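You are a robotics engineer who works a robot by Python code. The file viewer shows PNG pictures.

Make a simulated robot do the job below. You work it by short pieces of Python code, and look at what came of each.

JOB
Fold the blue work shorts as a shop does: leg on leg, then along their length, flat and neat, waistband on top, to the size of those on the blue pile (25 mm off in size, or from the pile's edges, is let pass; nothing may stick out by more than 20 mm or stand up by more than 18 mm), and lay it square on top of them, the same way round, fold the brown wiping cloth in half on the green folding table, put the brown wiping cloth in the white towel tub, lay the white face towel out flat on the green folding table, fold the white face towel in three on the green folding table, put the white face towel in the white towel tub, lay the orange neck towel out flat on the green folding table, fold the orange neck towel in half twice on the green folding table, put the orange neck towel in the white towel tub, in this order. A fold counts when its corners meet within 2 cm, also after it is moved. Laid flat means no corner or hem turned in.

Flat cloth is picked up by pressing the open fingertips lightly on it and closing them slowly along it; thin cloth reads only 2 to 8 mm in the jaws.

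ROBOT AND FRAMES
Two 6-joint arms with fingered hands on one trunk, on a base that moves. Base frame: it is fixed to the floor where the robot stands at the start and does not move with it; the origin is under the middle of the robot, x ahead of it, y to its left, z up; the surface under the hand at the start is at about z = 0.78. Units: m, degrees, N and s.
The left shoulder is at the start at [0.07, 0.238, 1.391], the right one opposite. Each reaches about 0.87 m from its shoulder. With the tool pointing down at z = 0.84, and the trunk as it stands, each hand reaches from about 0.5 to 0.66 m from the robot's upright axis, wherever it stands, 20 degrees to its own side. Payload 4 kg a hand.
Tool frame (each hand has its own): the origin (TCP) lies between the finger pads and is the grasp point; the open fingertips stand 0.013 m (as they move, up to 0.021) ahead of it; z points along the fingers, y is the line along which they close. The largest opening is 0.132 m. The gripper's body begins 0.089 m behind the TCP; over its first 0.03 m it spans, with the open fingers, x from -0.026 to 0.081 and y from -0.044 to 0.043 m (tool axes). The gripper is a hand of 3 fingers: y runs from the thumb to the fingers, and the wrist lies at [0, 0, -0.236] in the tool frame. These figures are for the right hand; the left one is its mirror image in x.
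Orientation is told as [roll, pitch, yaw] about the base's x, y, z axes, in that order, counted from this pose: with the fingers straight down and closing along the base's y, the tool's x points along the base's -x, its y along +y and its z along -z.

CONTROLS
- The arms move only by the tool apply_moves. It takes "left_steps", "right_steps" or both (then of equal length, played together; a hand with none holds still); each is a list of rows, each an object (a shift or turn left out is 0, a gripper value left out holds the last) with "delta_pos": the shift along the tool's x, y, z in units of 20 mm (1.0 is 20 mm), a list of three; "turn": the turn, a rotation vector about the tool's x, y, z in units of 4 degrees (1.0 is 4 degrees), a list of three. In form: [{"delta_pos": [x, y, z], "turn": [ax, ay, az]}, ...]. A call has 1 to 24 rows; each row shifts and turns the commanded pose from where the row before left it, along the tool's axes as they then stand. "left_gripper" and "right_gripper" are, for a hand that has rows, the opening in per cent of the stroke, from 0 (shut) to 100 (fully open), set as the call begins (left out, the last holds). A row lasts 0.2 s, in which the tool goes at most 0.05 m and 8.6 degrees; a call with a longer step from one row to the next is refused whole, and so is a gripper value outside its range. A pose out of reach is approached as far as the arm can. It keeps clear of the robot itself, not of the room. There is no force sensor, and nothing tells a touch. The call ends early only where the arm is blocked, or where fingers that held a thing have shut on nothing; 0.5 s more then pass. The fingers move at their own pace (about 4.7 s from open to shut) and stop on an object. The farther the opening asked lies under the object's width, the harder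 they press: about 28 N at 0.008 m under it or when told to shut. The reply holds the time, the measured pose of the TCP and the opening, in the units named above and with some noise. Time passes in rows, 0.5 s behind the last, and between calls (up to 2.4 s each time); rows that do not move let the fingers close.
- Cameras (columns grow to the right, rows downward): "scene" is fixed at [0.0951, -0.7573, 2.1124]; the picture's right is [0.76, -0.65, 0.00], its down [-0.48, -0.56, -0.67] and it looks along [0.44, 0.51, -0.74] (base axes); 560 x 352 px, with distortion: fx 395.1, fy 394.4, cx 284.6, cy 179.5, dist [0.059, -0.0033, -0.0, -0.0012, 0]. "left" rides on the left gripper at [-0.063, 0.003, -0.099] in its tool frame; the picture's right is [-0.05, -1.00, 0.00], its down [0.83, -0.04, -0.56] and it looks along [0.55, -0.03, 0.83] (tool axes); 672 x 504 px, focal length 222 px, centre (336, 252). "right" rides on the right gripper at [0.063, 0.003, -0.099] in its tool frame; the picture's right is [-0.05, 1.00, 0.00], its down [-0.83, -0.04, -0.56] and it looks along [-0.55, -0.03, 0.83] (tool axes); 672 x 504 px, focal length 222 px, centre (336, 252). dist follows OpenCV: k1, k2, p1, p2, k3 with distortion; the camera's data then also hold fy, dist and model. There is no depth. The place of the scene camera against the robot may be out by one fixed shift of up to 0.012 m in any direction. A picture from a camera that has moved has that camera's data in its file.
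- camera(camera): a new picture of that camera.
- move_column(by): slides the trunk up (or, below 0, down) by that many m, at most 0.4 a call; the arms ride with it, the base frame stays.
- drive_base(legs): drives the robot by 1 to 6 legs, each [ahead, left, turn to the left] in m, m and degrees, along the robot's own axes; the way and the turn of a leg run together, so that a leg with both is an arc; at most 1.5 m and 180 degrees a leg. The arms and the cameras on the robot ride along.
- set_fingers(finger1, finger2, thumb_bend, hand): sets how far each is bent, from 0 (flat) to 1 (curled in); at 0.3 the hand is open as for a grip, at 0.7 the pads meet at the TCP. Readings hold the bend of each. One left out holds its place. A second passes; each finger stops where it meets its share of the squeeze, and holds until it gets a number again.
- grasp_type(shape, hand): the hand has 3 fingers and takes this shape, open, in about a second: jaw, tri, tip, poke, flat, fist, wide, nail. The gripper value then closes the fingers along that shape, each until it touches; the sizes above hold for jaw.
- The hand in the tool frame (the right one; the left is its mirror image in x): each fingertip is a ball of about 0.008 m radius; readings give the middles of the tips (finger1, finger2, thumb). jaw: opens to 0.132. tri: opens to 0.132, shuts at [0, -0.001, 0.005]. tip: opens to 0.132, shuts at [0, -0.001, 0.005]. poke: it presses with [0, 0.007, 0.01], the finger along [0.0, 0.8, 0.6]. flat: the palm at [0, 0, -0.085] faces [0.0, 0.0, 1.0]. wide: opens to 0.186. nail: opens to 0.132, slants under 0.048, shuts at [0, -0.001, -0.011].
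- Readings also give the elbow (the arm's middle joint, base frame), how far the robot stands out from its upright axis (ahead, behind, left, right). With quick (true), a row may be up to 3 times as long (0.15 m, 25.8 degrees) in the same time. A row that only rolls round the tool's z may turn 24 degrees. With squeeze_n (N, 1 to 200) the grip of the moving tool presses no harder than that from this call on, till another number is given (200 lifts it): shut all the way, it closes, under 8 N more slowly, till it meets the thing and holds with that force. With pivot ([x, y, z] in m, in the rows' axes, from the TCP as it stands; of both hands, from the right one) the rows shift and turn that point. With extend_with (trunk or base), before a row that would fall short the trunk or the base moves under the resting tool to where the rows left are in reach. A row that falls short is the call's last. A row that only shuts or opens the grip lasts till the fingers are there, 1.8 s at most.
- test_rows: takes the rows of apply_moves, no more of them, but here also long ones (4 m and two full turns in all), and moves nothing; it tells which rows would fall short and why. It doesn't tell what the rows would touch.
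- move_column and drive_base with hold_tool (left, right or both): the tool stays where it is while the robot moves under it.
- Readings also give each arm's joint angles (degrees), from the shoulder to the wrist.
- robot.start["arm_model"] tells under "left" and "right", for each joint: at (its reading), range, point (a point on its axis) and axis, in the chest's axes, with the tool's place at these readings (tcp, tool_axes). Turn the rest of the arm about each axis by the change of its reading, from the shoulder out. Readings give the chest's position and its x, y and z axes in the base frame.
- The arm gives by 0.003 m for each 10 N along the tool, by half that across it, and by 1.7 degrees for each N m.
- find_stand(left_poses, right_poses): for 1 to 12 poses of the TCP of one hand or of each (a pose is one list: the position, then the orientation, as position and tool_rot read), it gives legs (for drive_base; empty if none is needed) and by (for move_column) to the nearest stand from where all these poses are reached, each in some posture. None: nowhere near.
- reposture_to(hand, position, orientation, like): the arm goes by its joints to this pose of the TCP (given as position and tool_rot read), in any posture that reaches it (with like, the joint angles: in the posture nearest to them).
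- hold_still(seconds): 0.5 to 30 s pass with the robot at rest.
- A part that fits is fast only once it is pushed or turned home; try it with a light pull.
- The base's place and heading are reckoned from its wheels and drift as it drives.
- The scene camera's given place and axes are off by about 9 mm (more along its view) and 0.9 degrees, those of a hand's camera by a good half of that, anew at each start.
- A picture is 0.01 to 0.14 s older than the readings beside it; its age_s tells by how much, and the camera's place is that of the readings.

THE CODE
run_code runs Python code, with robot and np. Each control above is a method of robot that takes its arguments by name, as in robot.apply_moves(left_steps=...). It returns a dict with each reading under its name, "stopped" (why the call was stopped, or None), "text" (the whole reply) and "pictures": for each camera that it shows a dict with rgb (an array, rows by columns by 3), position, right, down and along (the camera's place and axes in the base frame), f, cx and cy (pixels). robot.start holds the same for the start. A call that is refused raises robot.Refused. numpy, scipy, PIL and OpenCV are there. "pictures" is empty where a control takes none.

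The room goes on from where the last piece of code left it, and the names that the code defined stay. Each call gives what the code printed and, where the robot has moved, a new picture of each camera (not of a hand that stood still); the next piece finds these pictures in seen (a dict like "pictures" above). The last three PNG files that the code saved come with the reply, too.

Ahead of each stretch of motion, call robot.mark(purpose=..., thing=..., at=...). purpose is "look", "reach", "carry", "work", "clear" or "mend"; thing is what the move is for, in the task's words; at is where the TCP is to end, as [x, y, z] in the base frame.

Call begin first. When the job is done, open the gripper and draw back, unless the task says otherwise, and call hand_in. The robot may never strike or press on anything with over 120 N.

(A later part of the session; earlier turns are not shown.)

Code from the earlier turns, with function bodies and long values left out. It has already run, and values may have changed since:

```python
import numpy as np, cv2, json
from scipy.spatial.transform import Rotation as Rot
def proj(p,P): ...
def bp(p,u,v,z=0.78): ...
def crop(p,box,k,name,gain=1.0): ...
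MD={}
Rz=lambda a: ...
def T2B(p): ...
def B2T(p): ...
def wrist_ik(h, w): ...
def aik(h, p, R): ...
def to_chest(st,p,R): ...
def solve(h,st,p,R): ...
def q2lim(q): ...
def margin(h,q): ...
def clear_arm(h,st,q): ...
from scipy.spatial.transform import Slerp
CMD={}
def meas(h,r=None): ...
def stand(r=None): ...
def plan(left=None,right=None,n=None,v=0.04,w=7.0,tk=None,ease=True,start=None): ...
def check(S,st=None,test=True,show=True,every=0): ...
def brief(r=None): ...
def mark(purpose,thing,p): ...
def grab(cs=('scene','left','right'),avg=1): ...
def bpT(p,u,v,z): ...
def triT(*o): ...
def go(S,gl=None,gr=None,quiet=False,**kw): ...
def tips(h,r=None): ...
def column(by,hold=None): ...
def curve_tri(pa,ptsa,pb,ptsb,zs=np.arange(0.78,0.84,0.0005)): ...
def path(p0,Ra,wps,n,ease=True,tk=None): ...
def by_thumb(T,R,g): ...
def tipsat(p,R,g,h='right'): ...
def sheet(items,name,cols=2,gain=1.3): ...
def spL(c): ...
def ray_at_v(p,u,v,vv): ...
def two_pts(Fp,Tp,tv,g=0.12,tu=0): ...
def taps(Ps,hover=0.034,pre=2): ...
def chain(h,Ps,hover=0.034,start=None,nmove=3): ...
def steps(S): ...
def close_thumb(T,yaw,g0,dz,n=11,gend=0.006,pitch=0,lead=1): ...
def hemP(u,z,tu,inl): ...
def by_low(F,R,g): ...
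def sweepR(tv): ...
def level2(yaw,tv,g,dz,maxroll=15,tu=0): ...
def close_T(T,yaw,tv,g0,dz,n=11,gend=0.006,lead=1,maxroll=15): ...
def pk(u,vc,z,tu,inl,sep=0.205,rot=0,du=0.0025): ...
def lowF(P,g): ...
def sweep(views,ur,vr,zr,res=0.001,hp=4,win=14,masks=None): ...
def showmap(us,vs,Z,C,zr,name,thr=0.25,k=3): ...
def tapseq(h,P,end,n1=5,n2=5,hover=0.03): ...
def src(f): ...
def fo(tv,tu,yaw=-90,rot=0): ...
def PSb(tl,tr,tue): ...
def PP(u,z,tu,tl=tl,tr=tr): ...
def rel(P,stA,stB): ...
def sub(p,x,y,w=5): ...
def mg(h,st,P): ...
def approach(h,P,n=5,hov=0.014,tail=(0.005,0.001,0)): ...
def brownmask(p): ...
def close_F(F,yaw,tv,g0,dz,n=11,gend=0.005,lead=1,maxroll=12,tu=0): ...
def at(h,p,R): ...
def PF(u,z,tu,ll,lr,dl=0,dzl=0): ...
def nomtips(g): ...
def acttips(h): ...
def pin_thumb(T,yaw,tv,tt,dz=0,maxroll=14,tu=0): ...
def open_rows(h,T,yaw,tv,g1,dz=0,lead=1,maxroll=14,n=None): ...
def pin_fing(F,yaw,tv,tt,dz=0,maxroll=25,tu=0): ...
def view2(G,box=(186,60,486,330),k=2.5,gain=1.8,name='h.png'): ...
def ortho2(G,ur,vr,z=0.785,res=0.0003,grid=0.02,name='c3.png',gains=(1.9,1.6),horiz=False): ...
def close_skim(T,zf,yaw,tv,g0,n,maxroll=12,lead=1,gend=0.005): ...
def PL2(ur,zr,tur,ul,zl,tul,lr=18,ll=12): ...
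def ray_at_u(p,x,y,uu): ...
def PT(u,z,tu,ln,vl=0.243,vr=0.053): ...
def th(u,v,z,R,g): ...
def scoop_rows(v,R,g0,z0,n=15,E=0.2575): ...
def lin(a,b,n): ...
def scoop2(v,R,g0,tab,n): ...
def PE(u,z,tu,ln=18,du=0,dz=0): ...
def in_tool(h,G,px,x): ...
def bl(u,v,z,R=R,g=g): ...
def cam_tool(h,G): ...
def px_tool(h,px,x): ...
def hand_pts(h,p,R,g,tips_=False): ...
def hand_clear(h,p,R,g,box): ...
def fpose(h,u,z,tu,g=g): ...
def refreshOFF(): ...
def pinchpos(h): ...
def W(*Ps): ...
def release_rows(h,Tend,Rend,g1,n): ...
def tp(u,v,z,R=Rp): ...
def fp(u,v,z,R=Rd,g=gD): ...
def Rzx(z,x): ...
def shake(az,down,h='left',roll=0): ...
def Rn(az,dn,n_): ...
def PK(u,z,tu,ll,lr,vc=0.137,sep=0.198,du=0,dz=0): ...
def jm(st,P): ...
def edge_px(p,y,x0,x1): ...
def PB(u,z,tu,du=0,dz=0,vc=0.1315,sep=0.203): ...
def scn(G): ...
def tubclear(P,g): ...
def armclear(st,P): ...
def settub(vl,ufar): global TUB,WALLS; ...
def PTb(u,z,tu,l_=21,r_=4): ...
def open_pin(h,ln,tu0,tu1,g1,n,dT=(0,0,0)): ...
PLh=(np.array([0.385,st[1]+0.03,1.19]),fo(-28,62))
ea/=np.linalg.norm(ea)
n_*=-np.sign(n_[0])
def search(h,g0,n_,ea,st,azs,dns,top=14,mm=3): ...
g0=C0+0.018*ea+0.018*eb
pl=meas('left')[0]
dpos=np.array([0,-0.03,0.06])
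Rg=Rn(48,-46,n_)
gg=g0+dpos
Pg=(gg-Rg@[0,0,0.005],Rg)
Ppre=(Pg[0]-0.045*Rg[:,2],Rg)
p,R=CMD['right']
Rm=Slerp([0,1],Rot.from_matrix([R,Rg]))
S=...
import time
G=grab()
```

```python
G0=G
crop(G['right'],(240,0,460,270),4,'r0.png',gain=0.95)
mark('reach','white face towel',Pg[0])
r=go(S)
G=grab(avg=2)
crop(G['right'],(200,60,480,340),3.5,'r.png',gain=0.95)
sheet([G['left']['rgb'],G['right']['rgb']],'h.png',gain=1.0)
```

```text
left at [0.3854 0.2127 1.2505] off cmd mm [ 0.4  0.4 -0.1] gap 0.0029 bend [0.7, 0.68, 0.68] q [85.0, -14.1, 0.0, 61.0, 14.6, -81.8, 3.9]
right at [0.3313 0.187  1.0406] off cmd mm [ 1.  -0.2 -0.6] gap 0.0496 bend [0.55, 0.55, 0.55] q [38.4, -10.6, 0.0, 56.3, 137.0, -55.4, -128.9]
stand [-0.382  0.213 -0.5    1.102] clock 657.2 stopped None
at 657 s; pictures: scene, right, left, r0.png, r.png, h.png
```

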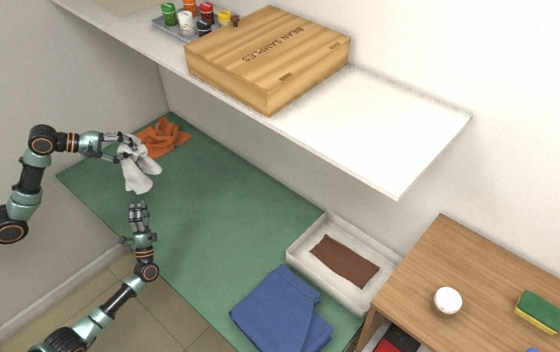

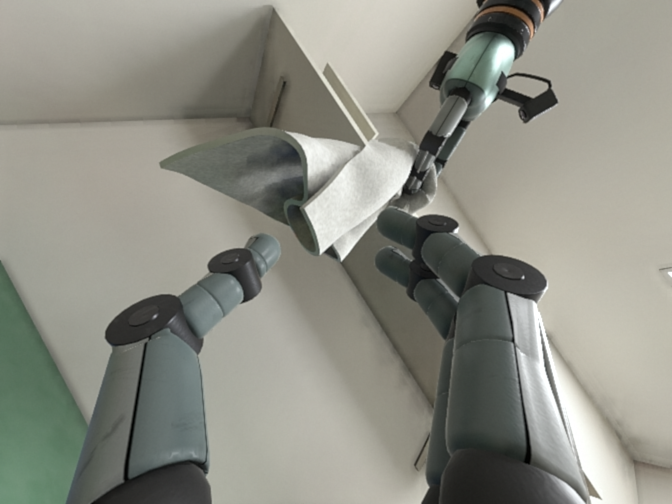

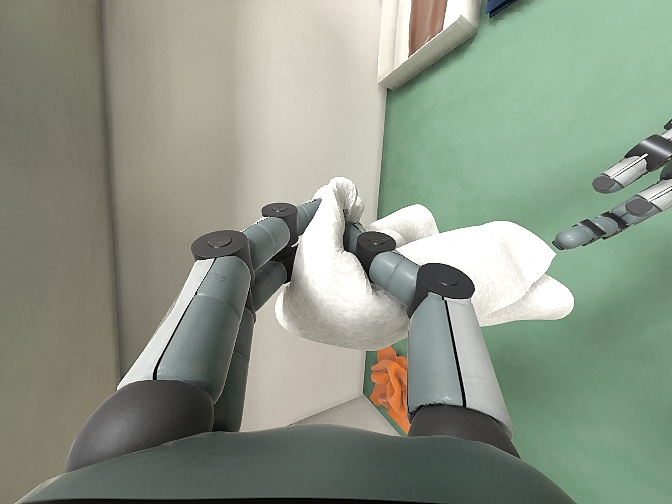

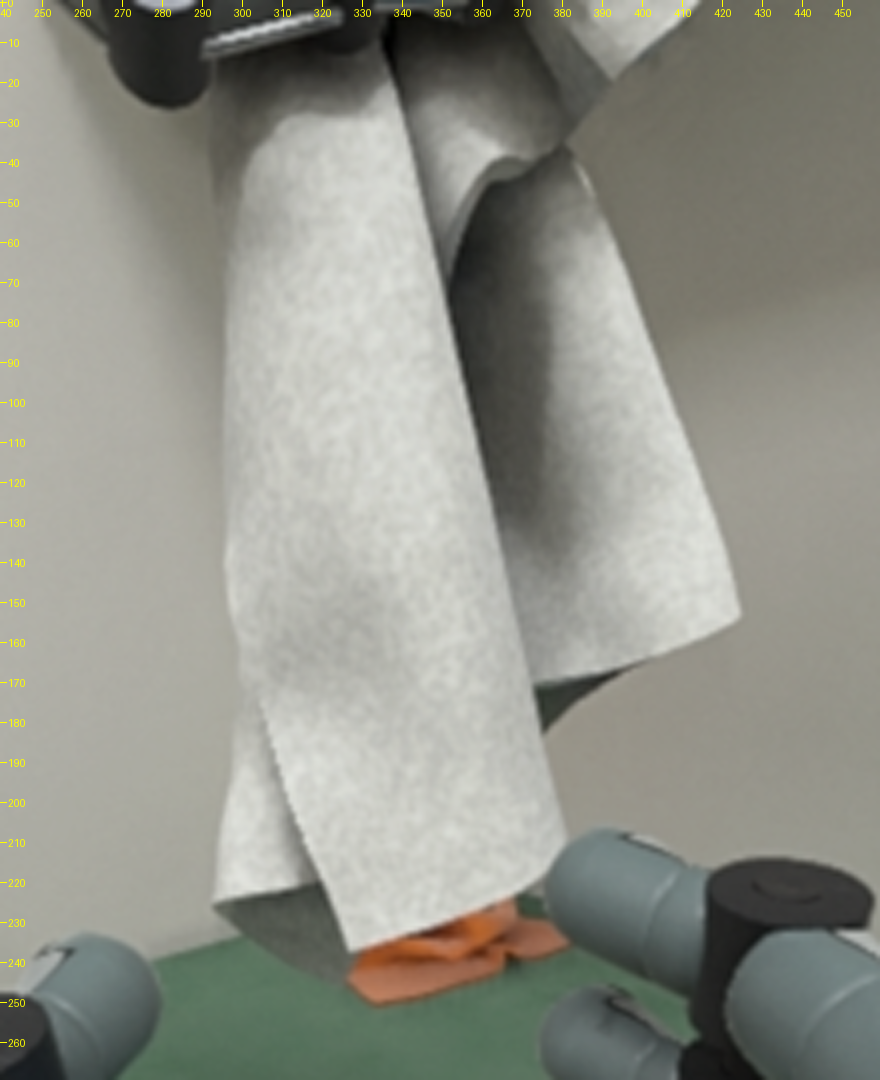

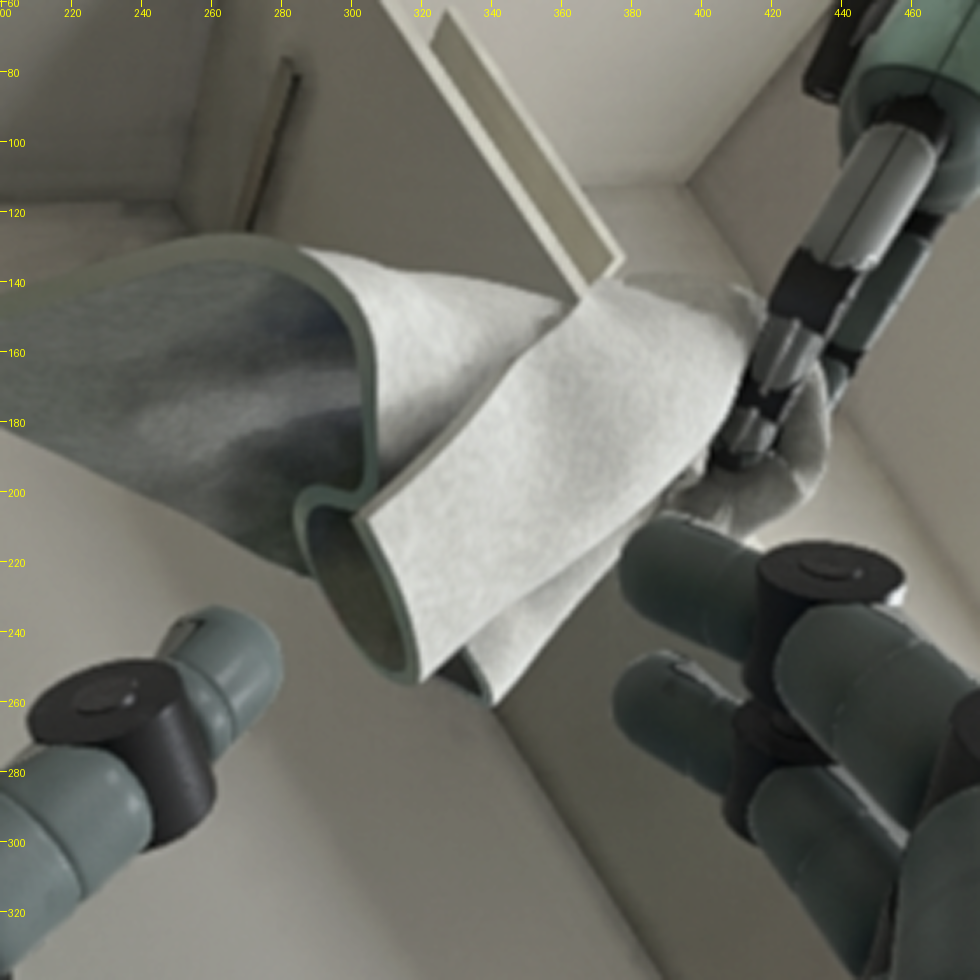

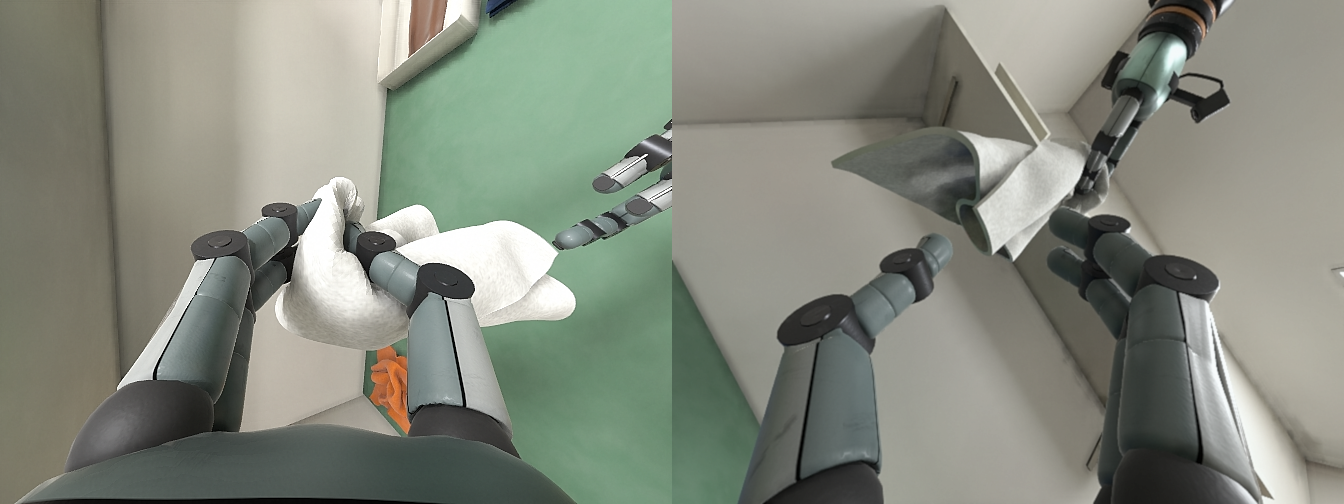

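```python
G1=G
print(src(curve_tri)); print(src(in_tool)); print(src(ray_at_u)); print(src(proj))
def shifted(cam,d):
    c=dict(cam); c['position']=np.asarray(cam['position'])+T2B(np.asarray(d,float)); return c
A=shifted(G0['right'],dpos); B=G1['right']; L=G1['left']
print('C0',triT((A,327,237),(B,304.5,207.5)), triT((L,557,252),(B,304.5,207.5)))
crop(G1['right'],(140,100,380,280),4.5,'r.png',gain=1.3)
crop(G1['left'],(380,160,660,360),4,'l.png',gain=0.9)
crop(G1['scene'],(90,110,190,240),8,'s.png')
# epipolar line of the far corner in the other views
for z in np.arange(1.0,1.12,0.01):
    X=bpT(B,160,163.5,z); print(z.round(2),X.round(3),np.round(proj(A,T2B(X)),0),np.round(proj(L,T2B(X)),0),np.round(proj(scn(G1),T2B(X)),1))
```

```text
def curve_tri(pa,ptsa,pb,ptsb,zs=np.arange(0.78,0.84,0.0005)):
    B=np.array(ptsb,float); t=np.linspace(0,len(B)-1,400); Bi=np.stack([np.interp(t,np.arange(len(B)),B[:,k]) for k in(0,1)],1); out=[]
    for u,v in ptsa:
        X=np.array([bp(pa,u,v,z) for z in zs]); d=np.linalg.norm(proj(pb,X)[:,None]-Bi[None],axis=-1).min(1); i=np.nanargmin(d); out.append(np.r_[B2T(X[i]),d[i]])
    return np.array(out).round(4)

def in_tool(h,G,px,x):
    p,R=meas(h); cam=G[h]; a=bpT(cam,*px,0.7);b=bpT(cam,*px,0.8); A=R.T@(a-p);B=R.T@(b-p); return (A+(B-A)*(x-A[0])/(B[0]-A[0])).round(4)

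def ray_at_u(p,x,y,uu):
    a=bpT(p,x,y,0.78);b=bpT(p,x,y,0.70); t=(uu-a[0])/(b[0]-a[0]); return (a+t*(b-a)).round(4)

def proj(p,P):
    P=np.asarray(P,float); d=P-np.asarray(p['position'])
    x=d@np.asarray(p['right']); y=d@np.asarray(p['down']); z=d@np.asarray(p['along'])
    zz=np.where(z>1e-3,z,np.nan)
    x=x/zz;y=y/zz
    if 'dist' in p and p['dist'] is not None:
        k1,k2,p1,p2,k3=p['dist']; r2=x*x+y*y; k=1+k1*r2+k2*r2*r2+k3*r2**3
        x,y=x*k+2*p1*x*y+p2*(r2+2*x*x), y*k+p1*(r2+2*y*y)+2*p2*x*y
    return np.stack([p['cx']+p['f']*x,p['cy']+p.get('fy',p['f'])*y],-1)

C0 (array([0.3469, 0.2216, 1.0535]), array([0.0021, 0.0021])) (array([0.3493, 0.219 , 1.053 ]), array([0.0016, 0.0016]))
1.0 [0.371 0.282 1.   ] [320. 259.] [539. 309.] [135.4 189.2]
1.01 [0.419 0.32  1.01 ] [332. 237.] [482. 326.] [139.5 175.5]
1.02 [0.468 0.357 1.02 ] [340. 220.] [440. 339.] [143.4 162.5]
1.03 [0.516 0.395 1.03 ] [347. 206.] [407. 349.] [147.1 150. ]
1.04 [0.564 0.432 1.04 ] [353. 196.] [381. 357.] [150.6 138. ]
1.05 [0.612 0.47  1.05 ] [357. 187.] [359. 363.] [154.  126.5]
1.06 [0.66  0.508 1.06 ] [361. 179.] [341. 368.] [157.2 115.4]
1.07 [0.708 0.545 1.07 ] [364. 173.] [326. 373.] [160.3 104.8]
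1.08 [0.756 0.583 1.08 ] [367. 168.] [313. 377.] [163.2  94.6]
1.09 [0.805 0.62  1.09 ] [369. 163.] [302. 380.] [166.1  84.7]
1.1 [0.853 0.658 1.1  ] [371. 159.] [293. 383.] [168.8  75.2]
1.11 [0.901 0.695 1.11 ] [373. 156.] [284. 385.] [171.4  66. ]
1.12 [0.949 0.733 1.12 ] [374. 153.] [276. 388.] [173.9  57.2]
at 657 s; pictures: r.png, l.png, s.png
```

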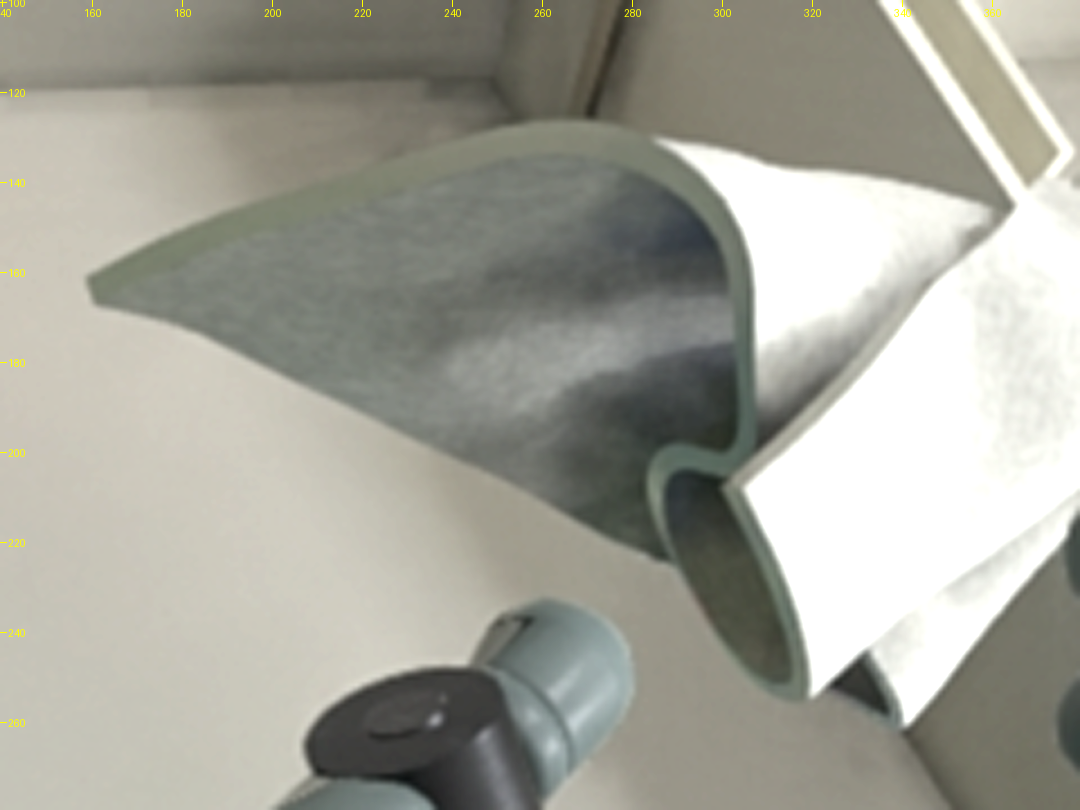

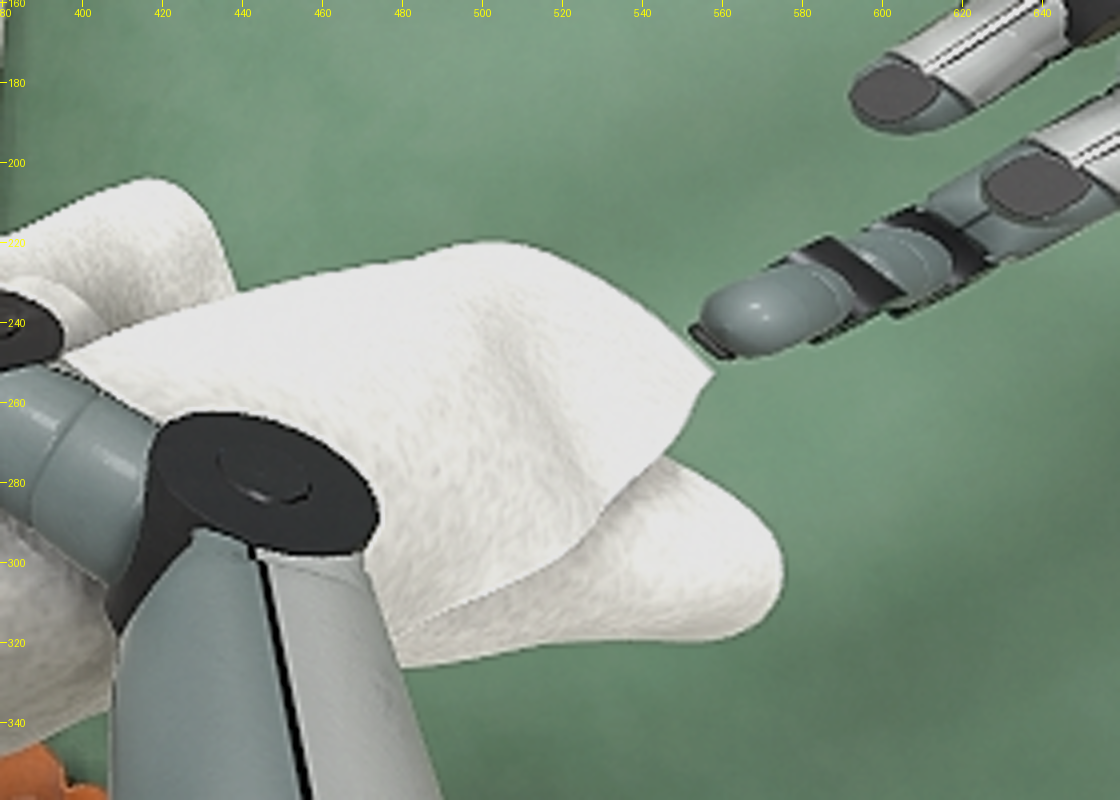

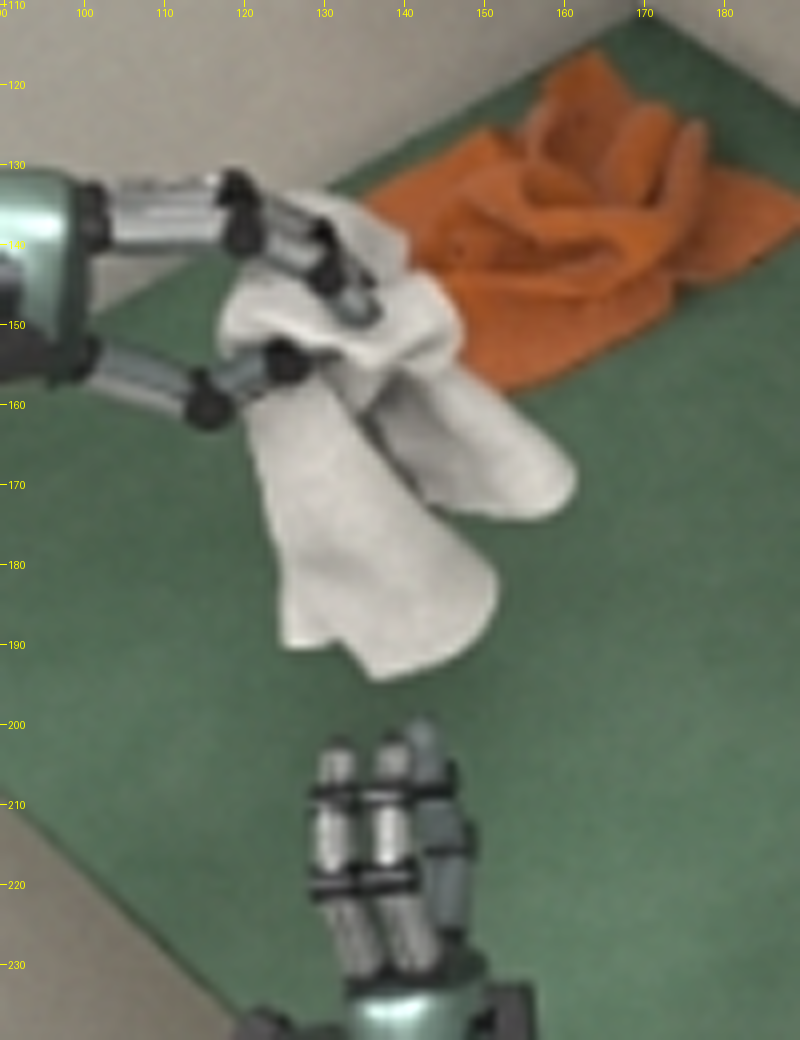

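```python
crop(G0['right'],(280,190,390,265),9,'r0.png',gain=1.2)
def ray(cam,x,y):
    o=B2T(np.asarray(cam['position'])); d=np.asarray(cam['along'])+(x-cam['cx'])/cam['f']*np.asarray(cam['right'])+(y-cam['cy'])/cam['f']*np.asarray(cam['down'])
    d=B2T(d); return o,d/np.linalg.norm(d)
def curve2(camA,ptsA,camB,ptsB,rs=np.arange(0.08,0.4,0.0005)):
    Bc=np.array(ptsB,float); t=np.linspace(0,len(Bc)-1,400); Bi=np.stack([np.interp(t,np.arange(len(Bc)),Bc[:,k]) for k in(0,1)],1); out=[]
    for x,y in ptsA:
        o,d=ray(camA,x,y); X=o+rs[:,None]*d
        e=np.linalg.norm(proj(camB,np.array([T2B(q) for q in X]))[:,None]-Bi[None],axis=-1).min(1); i=np.nanargmin(e); out.append(np.r_[X[i],e[i]])
    return np.array(out).round(4)
print(triT((A,326,245.5),(B,159.5,163)))
print(curve2(B,[(159,161),(180,151),(200,143),(220,136),(240,129),(260,126.5)],A,[(327,246),(318,242),(310,238),(302,233),(296,229),(293.5,226)]))
print(curve2(B,[(285,130),(298,139),(305,155),(307,180),(306,196)],A,[(293.5,226),(300,223.5),(310,221.5),(319,220),(335,216)]))
print(curve2(B,[(304.5,207.5),(312,222),(318,240),(319,253)],A,[(327,237),(340,233.5),(360,227),(375,219),(382,212)]))
```

```text
(array([0.4337, 0.2494, 1.0058]), array([0.0007, 0.0007]))
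[[0.3975 0.3047 1.0057 0.0402]
 [0.3823 0.2981 1.0166 0.109 ]
 [0.3699 0.2919 1.026  0.0972]
 [0.359  0.286  1.0349 0.067 ]
 [0.349  0.2809 1.0436 0.0306]
 [0.3404 0.2737 1.0509 0.0199]]
[[0.3346 0.2646 1.061  0.0716]
 [0.3326 0.2558 1.0641 0.0762]
 [0.3376 0.2481 1.0666 0.0628]
 [0.3507 0.2387 1.0683 0.1651]
 [0.3629 0.2335 1.0699 0.0872]]
[[0.3515 0.2216 1.0549 0.0348]
 [0.3576 0.2128 1.0583 0.1369]
 [0.3697 0.2023 1.063  0.0937]
 [0.3912 0.1961 1.072  0.0496]]
at 657 s; pictures: r0.png
```

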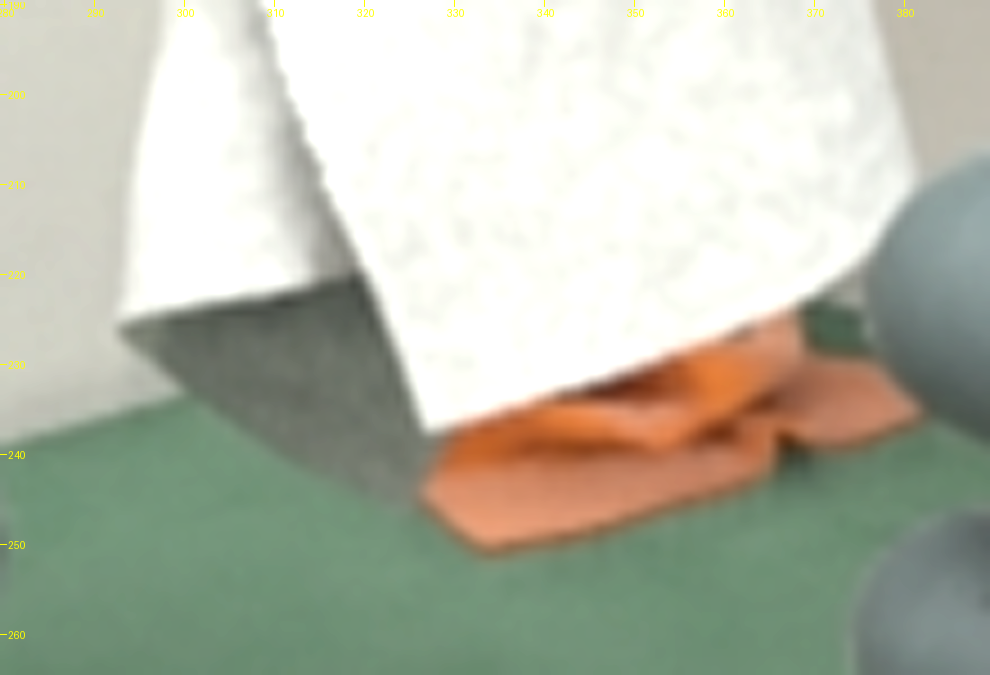

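```python
def ray(p,u,v):
    x=(u-p['cx'])/p['f']; y=(v-p['cy'])/p.get('fy',p['f'])
    if p.get('dist') is not None:
        k1,k2,p1,p2,k3=p['dist']; x0,y0=x,y
        for _ in range(20):
            r2=x*x+y*y; k=1+k1*r2+k2*r2*r2+k3*r2**3
            x,y=(x0-2*p1*x*y-p2*(r2+2*x*x))/k,(y0-p1*(r2+2*y*y)-2*p2*x*y)/k
    d=np.asarray(p['along'])+x*np.asarray(p['right'])+y*np.asarray(p['down'])
    return np.asarray(p['position'],float),d/np.linalg.norm(d)
def rayT(cam,x,y):
    o,d=ray(cam,x,y); return B2T(o),B2T(d)
def curve2(camA,ptsA,camB,ptsB,rs=np.arange(0.08,0.4,0.0005)):
    Bc=np.array(ptsB,float); t=np.linspace(0,len(Bc)-1,400); Bi=np.stack([np.interp(t,np.arange(len(Bc)),Bc[:,k]) for k in(0,1)],1); out=[]
    for x,y in ptsA:
        o,d=ray(camA,x,y); X=o+rs[:,None]*d
        e=np.linalg.norm(proj(camB,X)[:,None]-Bi[None],axis=-1).min(1); i=np.nanargmin(e); out.append(np.r_[B2T(X[i]),e[i]])
    return np.array(out).round(4)
print('check',triT((A,327,237),(B,304.5,207.5)), proj(G1['scene'],bp(G1['scene'],30,40,0.8)))
C1=triT((A,326,246.5),(B,159.5,163)); print(C1); C1=C1[0]
ea=np.array([0.3699,0.2919,1.026])-np.array([0.3975,0.3047,1.0057]); ea/=np.linalg.norm(ea)
o,d1=rayT(B,160.5,166); _,d2=rayT(B,220,188); nb=np.cross(d1,d2); nb/=np.linalg.norm(nb)
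eb=np.cross(nb,ea); eb/=np.linalg.norm(eb); eb*=np.sign(eb[2]); n_=np.cross(ea,eb)
print(ea,eb,n_)
print([np.round(proj(B,T2B(C1+t*eb))) for t in(0.02,0.05,0.1)],[np.round(proj(A,T2B(C1+t*eb))) for t in(0.02,0.05,0.1)],[np.round(proj(L,T2B(C1+t*eb))) for t in(0,0.02,0.05,0.1)])
# E2 length
E2=np.array([[0.3975,0.3047,1.0057],[0.3823,0.2981,1.0166],[0.3699,0.2919,1.026],[0.359,0.286,1.0349],[0.349,0.2809,1.0436],[0.3404,0.2737,1.0509],[0.3346,0.2646,1.061],[0.3326,0.2558,1.0641],[0.3376,0.2481,1.0666],[0.3507,0.2387,1.0683],[0.3629,0.2335,1.0699]])
print(np.linalg.norm(np.diff(E2,axis=0),axis=1).sum())
```

```text
check (array([0.3469, 0.2216, 1.0535]), array([0.0021, 0.0021])) [30. 40.]
(array([0.3959, 0.3023, 1.0053]), array([0.0004, 0.0004]))
[-0.75462527 -0.34997114  0.55503235] [ 0.62421242 -0.12218336  0.77164116] [-0.20223642  0.928758    0.31065898]
[array([187., 173.]), array([219., 185.]), array([255., 199.])] [array([333., 235.]), array([344., 217.]), array([362., 187.])] [array([508., 319.]), array([489., 315.]), array([462., 310.]), array([419., 300.])]
0.1428365799106439
at 657 s; pictures: none, as the robot has not moved
```

```python
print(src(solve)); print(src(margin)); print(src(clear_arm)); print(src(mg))
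st=stand(); pL,RL=CMD['left']
out=[]
for psi in range(-90,91,15):
  for d in [(0,0,0.06),(0,-0.06,0.06),(0,-0.1,0.1),(-0.04,-0.08,0.06),(0.0,-0.15,0.08),(-0.04,-0.15,0.0),(0,-0.06,0)]:
    M=Rz(psi); pL2=pL+d; RL2=M@RL
    qL=solve('left',st,pL2,RL2)
    if qL is None or margin('left',qL).min()<3: continue
    c=pL2+M@(C1-pL); a=M@ea; b=M@eb; n=M@n_
    g=c+0.016*(a+b)
    for side,(s_,h_) in {'side=E2':(a,b),'side=E3':(b,a)}.items():
        y=np.cross(s_,h_)
        for lam in (10,20,30,40,50,60,70):
            for mis in(-25,-12,0,12,25):
                z=np.cos(np.radians(lam))*s_+np.sin(np.radians(lam))*h_
                R=np.array([np.cross(y,z),y,z]).T@Rot.from_euler('x',mis,degrees=True).as_matrix()
                for q in aik('right',*to_chest(st,g,R)):
                    m=margin('right',q).min()
                    if m>4 and abs(q[1])<90 and q[4]<0:
                        cl=min(clear_arm('right',st,q).values())
                        if cl>0.02: out.append((abs(lam-42)+0.5*abs(mis)+0.15*abs(psi),psi,d,side,lam,mis,q.round(0).tolist(),round(m),round(cl,3),round(np.degrees(np.arcsin(R[2,2])))))
for o in sorted(out,key=lambda o:o[0])[:40]: print(o)
```

```text
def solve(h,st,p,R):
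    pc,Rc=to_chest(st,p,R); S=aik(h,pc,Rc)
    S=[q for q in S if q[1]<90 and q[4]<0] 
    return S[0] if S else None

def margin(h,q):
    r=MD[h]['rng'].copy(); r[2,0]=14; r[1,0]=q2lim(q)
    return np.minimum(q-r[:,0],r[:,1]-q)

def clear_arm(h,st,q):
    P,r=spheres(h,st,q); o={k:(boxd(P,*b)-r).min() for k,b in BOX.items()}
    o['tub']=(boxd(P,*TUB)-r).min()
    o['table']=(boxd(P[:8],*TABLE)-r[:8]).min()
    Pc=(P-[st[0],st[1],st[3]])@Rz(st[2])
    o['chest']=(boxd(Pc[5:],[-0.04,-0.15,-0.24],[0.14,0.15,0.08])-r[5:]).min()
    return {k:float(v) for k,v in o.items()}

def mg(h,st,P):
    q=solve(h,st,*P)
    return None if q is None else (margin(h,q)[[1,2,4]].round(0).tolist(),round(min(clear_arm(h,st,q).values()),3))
at 657 s; pictures: none, as the robot has not moved
```

```python
print(MD['right']['rng'],MD['left']['rng']); print(solve('right',st,*CMD['right']),solve('left',st,*CMD['left']), margin('left',solve('left',st,*CMD['left'])),margin('right',solve('right',st,*CMD['right'])))
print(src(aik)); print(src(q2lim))
g=C1+0.016*(ea+eb)+[0,-0.06,0.06]
for dn in(-80,-70,-60,-50,-40):
    row_=[]
    for az in range(-90,181,30):
        best=None
        for roll in range(0,360,30):
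            R=shake(az,dn,'right',roll)
            for q in aik('right',*to_chest(st,g,R)):
                if abs(q[1])<90 and q[4]<0:
                    m=margin('right',q).min()
                    if best is None or m>best[0]: best=(round(m),roll)
        row_.append((az,best))
    print(dn,row_)
```

```text
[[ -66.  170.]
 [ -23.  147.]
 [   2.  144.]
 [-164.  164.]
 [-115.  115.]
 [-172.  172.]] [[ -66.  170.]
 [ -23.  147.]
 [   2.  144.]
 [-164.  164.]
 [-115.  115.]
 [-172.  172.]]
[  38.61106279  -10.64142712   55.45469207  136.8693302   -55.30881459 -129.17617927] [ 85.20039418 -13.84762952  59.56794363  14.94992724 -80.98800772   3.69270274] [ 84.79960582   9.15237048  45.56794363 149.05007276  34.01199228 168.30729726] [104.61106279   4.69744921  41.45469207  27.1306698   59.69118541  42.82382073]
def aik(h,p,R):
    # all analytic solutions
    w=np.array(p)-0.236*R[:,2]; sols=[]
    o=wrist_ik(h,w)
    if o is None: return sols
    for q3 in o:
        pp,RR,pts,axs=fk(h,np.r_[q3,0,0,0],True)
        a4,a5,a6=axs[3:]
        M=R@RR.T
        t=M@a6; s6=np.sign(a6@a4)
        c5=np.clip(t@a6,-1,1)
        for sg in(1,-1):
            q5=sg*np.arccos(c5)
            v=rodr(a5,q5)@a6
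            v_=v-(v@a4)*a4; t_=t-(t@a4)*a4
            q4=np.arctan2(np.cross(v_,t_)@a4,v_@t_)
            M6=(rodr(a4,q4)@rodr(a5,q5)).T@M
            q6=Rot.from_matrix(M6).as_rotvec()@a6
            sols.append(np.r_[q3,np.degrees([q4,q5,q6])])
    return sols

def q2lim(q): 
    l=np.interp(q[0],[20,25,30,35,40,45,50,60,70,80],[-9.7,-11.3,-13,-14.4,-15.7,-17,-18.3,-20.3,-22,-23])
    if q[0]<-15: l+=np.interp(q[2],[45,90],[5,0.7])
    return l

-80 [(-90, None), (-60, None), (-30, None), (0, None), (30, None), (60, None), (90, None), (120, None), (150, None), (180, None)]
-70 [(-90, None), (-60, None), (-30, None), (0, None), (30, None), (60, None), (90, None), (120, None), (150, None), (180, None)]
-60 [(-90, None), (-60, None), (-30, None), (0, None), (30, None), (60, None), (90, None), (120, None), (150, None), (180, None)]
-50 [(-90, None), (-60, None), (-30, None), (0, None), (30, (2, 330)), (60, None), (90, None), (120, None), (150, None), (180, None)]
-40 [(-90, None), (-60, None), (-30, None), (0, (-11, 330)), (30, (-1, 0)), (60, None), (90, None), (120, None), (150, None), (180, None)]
at 657 s; pictures: none, as the robot has not moved
```

```python
import itertools
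def srch(st,psis,ds,lams=(20,35,50,60,70),miss=(-25,-12,0,12,25)):
  out=[]
  for psi in psis:
    for d in ds:
      M=Rz(psi); pL2=pL+d; RL2=M@RL
      qL=solve('left',st,pL2,RL2)
      if qL is None or margin('left',qL).min()<2: continue
      c=pL2+M@(C1-pL); a=M@ea; b=M@eb
      g=c+0.016*(a+b)
      for side,(s_,h_) in {'side=E2':(a,b),'side=E3':(b,a)}.items():
        y=np.cross(s_,h_)
        for lam in lams:
            for mis in miss:
                z=np.cos(np.radians(lam))*s_+np.sin(np.radians(lam))*h_
                R=np.array([np.cross(y,z),y,z]).T@Rot.from_euler('x',mis,degrees=True).as_matrix()
                for q in aik('right',*to_chest(st,g,R)):
                    m=margin('right',q).min()
                    if m>3 and abs(q[1])<90 and q[4]<0:
                        cl=min(clear_arm('right',st,q).values())
                        if cl>0.02: out.append((round(abs(lam-42)+0.5*abs(mis)+0.15*abs(psi),1),psi,d,side,lam,mis,q.round(0).tolist(),round(m),round(cl,3),round(np.degrees(np.arcsin(R[2,2])))))
  return sorted(out,key=lambda o:o[0])
t=time.time()
ds=list(itertools.product((-0.08,-0.04,0),(-0.12,-0.06,0),(0.06,0.12,0.18)))
o_=srch(st,(-30,-15,0,15,30,45,60),ds)
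for o in o_[:30]: print(o)
print(time.time()-t)
```

```text
0.11300110816955566
at 657 s; pictures: none, as the robot has not moved
```

```python
print(pL,st,type(pL))
for d in [(0,0,0),(0,0,0.06),(-0.04,0,0.06),(0,-0.06,0.06),(-0.04,-0.06,0.12)]:
    print(d,[ (psi,None if solve('left',st,pL+d,Rz(psi)@RL) is None else margin('left',solve('left',st,pL+d,Rz(psi)@RL)).round(0).tolist()) for psi in(-30,-15,0,15,30)])
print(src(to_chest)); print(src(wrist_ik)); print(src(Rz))
```

```text
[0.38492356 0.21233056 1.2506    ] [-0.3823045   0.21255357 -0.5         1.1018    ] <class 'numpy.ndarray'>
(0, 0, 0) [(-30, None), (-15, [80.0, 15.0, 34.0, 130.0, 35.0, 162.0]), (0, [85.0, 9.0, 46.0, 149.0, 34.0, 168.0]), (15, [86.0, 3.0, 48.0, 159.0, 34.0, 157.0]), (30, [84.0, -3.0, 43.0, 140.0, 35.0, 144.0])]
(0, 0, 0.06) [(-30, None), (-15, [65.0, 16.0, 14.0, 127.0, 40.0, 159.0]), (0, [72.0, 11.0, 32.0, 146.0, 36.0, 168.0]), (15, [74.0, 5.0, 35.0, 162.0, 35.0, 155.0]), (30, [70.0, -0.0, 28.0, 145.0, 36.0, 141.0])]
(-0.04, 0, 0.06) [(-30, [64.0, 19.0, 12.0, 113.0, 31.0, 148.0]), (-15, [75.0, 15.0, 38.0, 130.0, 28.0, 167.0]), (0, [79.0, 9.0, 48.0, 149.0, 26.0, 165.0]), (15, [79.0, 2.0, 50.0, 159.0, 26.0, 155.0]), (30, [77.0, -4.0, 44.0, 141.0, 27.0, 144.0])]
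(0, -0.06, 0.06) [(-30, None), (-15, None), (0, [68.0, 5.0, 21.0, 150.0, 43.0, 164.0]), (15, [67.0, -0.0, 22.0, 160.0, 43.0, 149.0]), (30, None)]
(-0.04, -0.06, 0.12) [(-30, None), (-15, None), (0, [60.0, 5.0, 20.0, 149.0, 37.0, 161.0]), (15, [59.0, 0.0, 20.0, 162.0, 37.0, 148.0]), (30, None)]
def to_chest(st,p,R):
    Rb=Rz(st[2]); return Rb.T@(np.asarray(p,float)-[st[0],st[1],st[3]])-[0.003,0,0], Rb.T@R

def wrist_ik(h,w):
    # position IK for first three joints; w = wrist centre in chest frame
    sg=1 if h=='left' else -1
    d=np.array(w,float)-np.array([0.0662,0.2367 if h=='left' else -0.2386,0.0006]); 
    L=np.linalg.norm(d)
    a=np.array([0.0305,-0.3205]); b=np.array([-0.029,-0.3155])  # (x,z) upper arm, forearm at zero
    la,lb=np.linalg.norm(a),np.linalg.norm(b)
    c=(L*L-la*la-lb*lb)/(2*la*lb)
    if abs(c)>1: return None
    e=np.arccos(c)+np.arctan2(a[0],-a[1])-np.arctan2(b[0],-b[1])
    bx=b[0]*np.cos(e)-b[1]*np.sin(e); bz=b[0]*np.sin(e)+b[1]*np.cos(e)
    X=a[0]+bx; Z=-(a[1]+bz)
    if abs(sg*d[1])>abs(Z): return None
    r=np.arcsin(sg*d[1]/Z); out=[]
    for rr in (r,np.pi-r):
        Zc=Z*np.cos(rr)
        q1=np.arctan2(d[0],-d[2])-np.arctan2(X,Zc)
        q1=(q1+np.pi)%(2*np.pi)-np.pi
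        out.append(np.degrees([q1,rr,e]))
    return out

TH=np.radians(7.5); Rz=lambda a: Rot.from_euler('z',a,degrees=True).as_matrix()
at 657 s; pictures: none, as the robot has not moved
```

```python
ds=list(itertools.product((-0.04,0.0,0.05),(-0.06,0,0.06),(0.0,0.06,0.12,0.18)))
res_=[]
t=time.time()
for su in(-0.30,-0.22,-0.15):
  for sv in(0.21,0.30):
    for tz in(1.1,1.2):
        o_=srch(np.array([su,sv,-0.5,tz]),(-15,0,15,30,45),ds,lams=(35,50,65,80,90))
        print((su,sv,tz),len(o_),o_[:2])
print(time.time()-t)
```

```text
(-0.3, 0.21, 1.1) 0 []
(-0.3, 0.21, 1.2) 0 []
(-0.3, 0.3, 1.1) 0 []
(-0.3, 0.3, 1.2) 0 []
(-0.22, 0.21, 1.1) 0 []
(-0.22, 0.21, 1.2) 0 []
(-0.22, 0.3, 1.1) 0 []
(-0.22, 0.3, 1.2) 0 []
(-0.15, 0.21, 1.1) 0 []
(-0.15, 0.21, 1.2) 0 []
(-0.15, 0.3, 1.1) 0 []
(-0.15, 0.3, 1.2) 0 []
2.5721871852874756
at 657 s; pictures: none, as the robot has not moved
```

```python
stt=np.array([-0.22,0.21,-0.5,1.1]); g=C1+0.016*(ea+eb)+[0,-0.04,0.1]
for lam in(50,70,90,110,130):
    y=np.cross(ea,eb); z=np.cos(np.radians(lam))*ea+np.sin(np.radians(lam))*eb; R=np.array([np.cross(y,z),y,z]).T
    for sg in(1,-1):
        R_=R@Rz(0 if sg==1 else 180)
        print(lam,sg,z.round(2),[(q.round(0).tolist(),round(margin('right',q).min())) for q in aik('right',*to_chest(stt,g,R_)) if abs(q[1])<90])
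```

```text
50 1 [-0.01 -0.32  0.95] []
50 -1 [-0.01 -0.32  0.95] []
70 1 [ 0.33 -0.23  0.91] [([40.0, -38.0, 46.0, -7.0, 77.0, -103.0], -22), ([40.0, -38.0, 46.0, 173.0, -77.0, 77.0], -22)]
70 -1 [ 0.33 -0.23  0.91] [([40.0, -38.0, 46.0, -7.0, 77.0, 77.0], -22), ([40.0, -38.0, 46.0, 173.0, -77.0, -103.0], -22)]
90 1 [ 0.62 -0.12  0.77] [([17.0, -50.0, 78.0, -30.0, 44.0, -89.0], -40), ([17.0, -50.0, 78.0, 150.0, -44.0, 91.0], -40)]
90 -1 [ 0.62 -0.12  0.77] [([17.0, -50.0, 78.0, -30.0, 44.0, 91.0], -40), ([17.0, -50.0, 78.0, 150.0, -44.0, -89.0], -40)]
110 1 [0.84 0.   0.54] [([-1.0, -72.0, 99.0, -87.0, 32.0, -51.0], -62), ([-1.0, -72.0, 99.0, 93.0, -32.0, 129.0], -62)]
110 -1 [0.84 0.   0.54] [([-1.0, -72.0, 99.0, -87.0, 32.0, 129.0], -62), ([-1.0, -72.0, 99.0, 93.0, -32.0, -51.0], -62)]
130 1 [0.96 0.13 0.23] []
130 -1 [0.96 0.13 0.23] []
at 657 s; pictures: none, as the robot has not moved
```

```python
print([bpT(B,x,y,1.073).round(3).tolist() for x,y in[(312,252),(300,241),(291,224),(285,208),(292,200),(304,200)]])
C0=np.array([0.349,0.2205,1.054]); ea=np.array([0.66,-0.68,0.32]); ea/=np.linalg.norm(ea); eb=np.array([-0.1456,0.2978,0.9435]); n_=np.array([-0.7062,-0.6992,0.1117])
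g0=C0+0.016*ea+0.019*eb
Rg=Pg[1]; Pg=(g0-Rg@[0,0,0.005],Rg); print(g0,Pg[0],np.round(proj(B,T2B(g0))),np.round(proj(L,T2B(g0))),np.round(proj(A,T2B(g0))))
print(tipsat(*Pg,0.05))
S=plan(right=[Pg],n=5); print(check(S))
mark('reach','white face towel',Pg[0])
r=go(S)
G=grab(avg=2)
crop(G['right'],(220,100,460,340),4,'r.png',gain=1.0)
crop(G['left'],(420,140,660,360),4,'l.png',gain=0.9)
```

```text
[[0.401, 0.201, 1.073], [0.408, 0.215, 1.073], [0.406, 0.232, 1.073], [0.4, 0.245, 1.073], [0.385, 0.244, 1.073], [0.371, 0.235, 1.073]]
[0.35679149 0.21528038 1.07704548] [0.3544674  0.21269922 1.07344878] [331. 210.] [535. 248.] [339. 214.]
[[0.3309748  0.20798178 1.09896531]
 [0.3479351  0.19104317 1.10016197]
 [0.37419664 0.23101721 1.05311511]]
rows 5 tight: {'right j2': (4.492, 2), 'right table': (0.038, 0)}
every row is in reach
True
left at [0.3855 0.2126 1.2499] off cmd mm [ 0.6  0.3 -0.7] gap 0.0029 bend [0.7, 0.68, 0.68] q [85.0, -14.1, 0.0, 61.0, 14.6, -81.8, 3.9]
right at [0.3556 0.2125 1.0729] off cmd mm [ 1.1 -0.2 -0.5] gap 0.0496 bend [0.55, 0.55, 0.55] q [45.7, -12.8, 0.0, 48.9, 137.6, -53.9, -131.2]
stand [-0.382  0.213 -0.5    1.102] clock 659.5 stopped None
at 660 s; pictures: scene, right, r.png, l.png
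```

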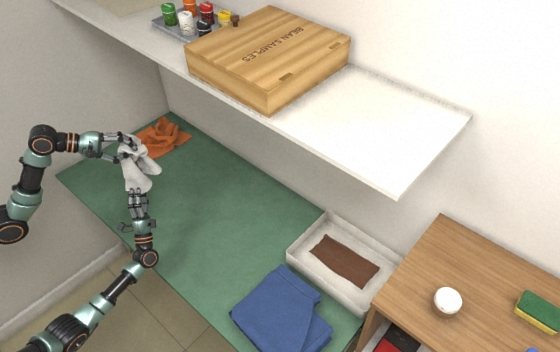

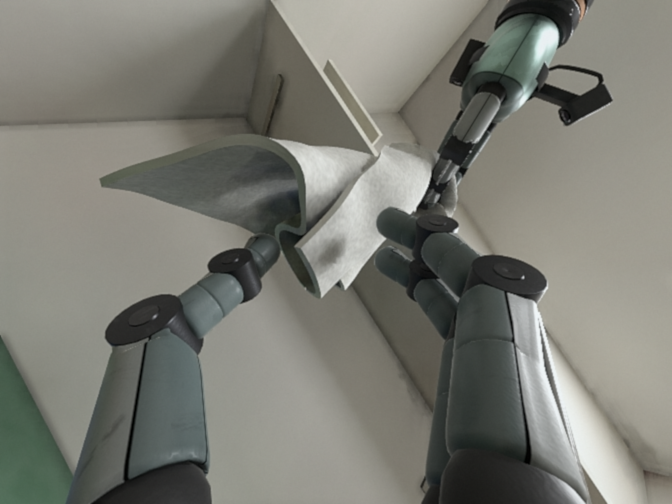

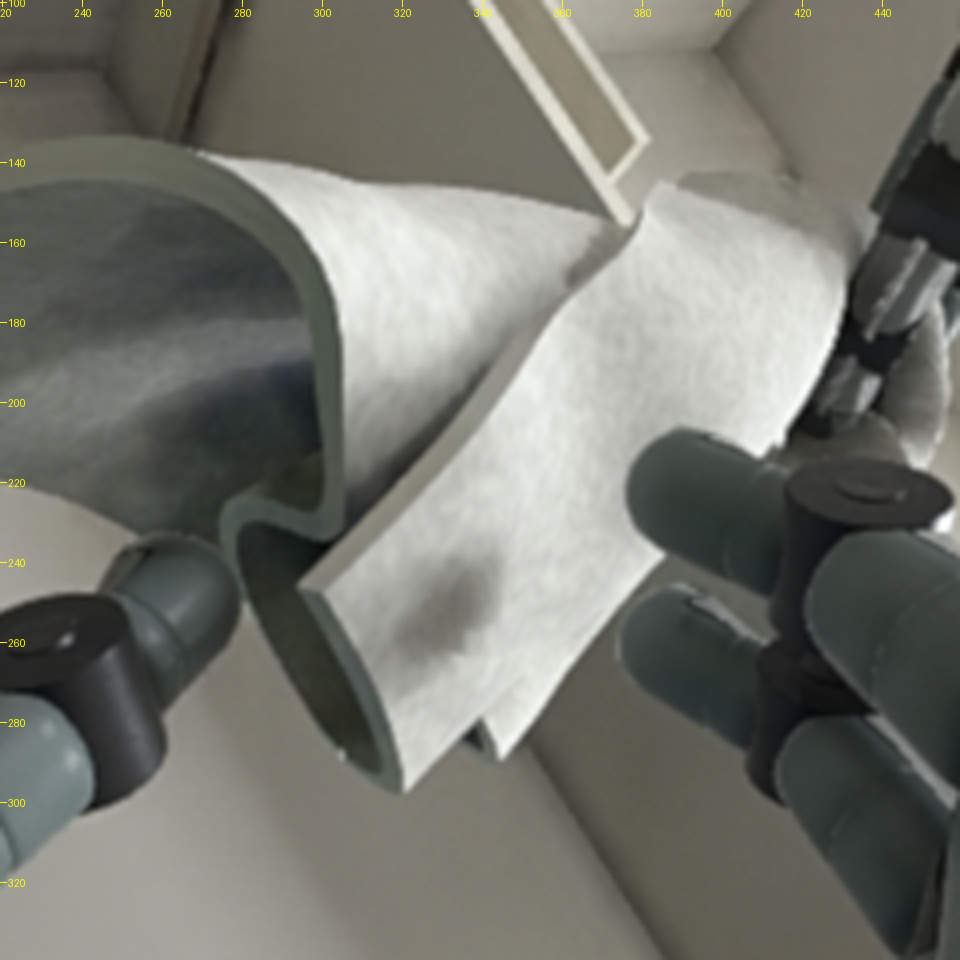

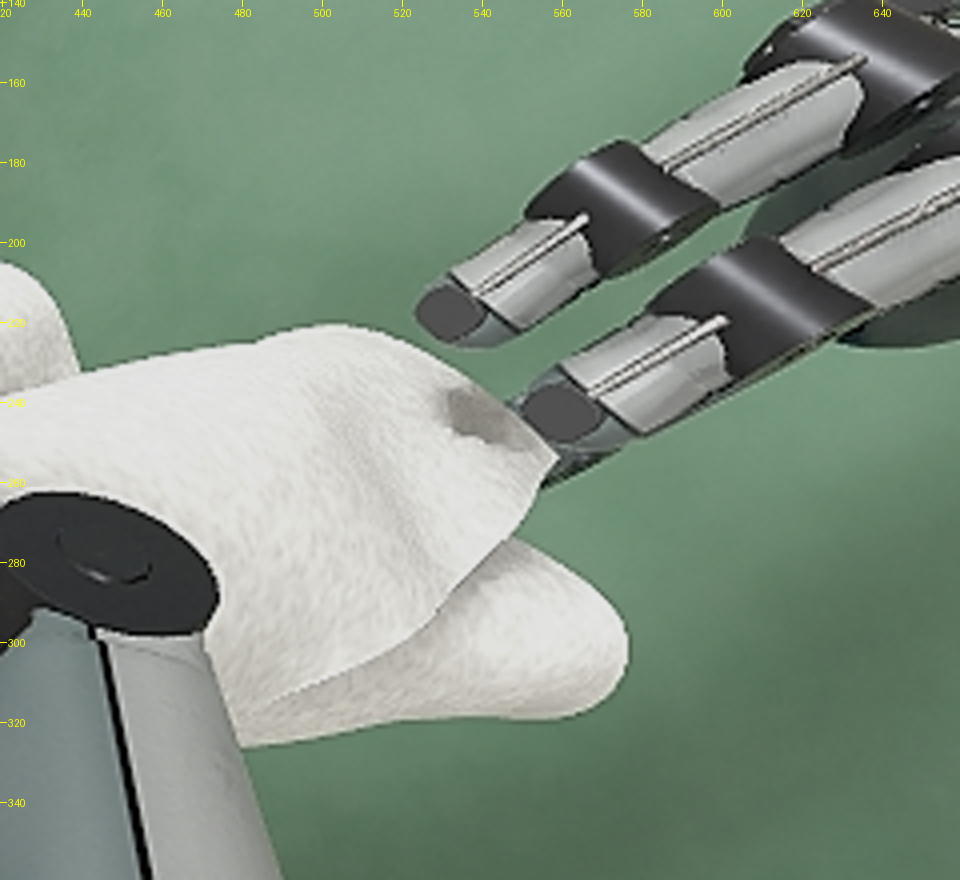

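```python
G2=G; B2=G['right']; p,R=meas('right')
for nm,o in {'C0 outer':((B,304.8,207.8),(B2,300.5,247.5),(A,327,237)),'C0 withL':((B2,300.5,247.5),(G['left'],559,253.5)),'fold':((B,305,199),(B2,303,232))}.items():
    X,e=triT(*o); print(nm,X,e,(R.T@(X-p)).round(4))
for X in curve2(B2,[(300.5,247.5),(309,263),(316,280),(320,296)],A,[(327,237),(340,233.5),(360,227),(375,219),(382,212)]): print('E2',(R.T@(X[:3]-p)).round(4))
for X in curve2(B2,[(302,246),(320,225),(340,204),(352,186)],A,[(327,237),(320,220),(312,198),(305,175),(299,155),(297,140)]): print('E1',(R.T@(X[:3]-p)).round(4))
```

```text
C0 outer [0.3469 0.2209 1.0532] [0.0017 0.0009 0.0026] [ 0.013  -0.0131 -0.0139]
C0 withL [0.3483 0.2196 1.0532] [0.0009 0.0009] [ 0.0111 -0.0132 -0.014 ]
fold [0.3565 0.2287 1.0634] [0.0006 0.0006] [ 0.0112 -0.015   0.0019]
E2 [ 0.0099 -0.0142 -0.0106]
E2 [ 0.0001 -0.0117 -0.0094]
E2 [-0.0134 -0.0101 -0.0064]
E2 [-0.0333 -0.0106  0.0019]
E1 [ 0.013  -0.0126 -0.0144]
E1 [ 0.0179 -0.0048 -0.0051]
E1 [0.0221 0.0046 0.0077]
E1 [0.0264 0.0112 0.0207]
at 660 s; pictures: none, as the robot has not moved
```

```python
p,R=CMD['right']; P1=(p+R@[-0.0025,-0.002,0],R)
S={'right':path(p,R,[P1],3)+[P1]*8}
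r=go(S,gr=0)
G=grab(avg=2)
crop(G['right'],(220,100,460,340),4,'r.png',gain=1.0)
crop(G['left'],(420,140,660,360),4,'l.png',gain=0.9)
```

```text
left at [0.3855 0.2126 1.25  ] off cmd mm [ 0.6  0.3 -0.6] gap 0.0029 bend [0.7, 0.68, 0.68] q [85.0, -14.1, 0.0, 61.0, 14.6, -81.8, 3.9]
right at [0.3584 0.212  1.0717] off cmd mm [ 1.1  0.1 -0.5] gap 0.0 bend [0.71, 0.71, 0.7] q [46.5, -12.6, 0.0, 47.2, 138.2, -54.5, -131.9]
stand [-0.382  0.213 -0.5    1.102] clock 664.3 stopped None
at 664 s; pictures: scene, right, r.png, l.png
```

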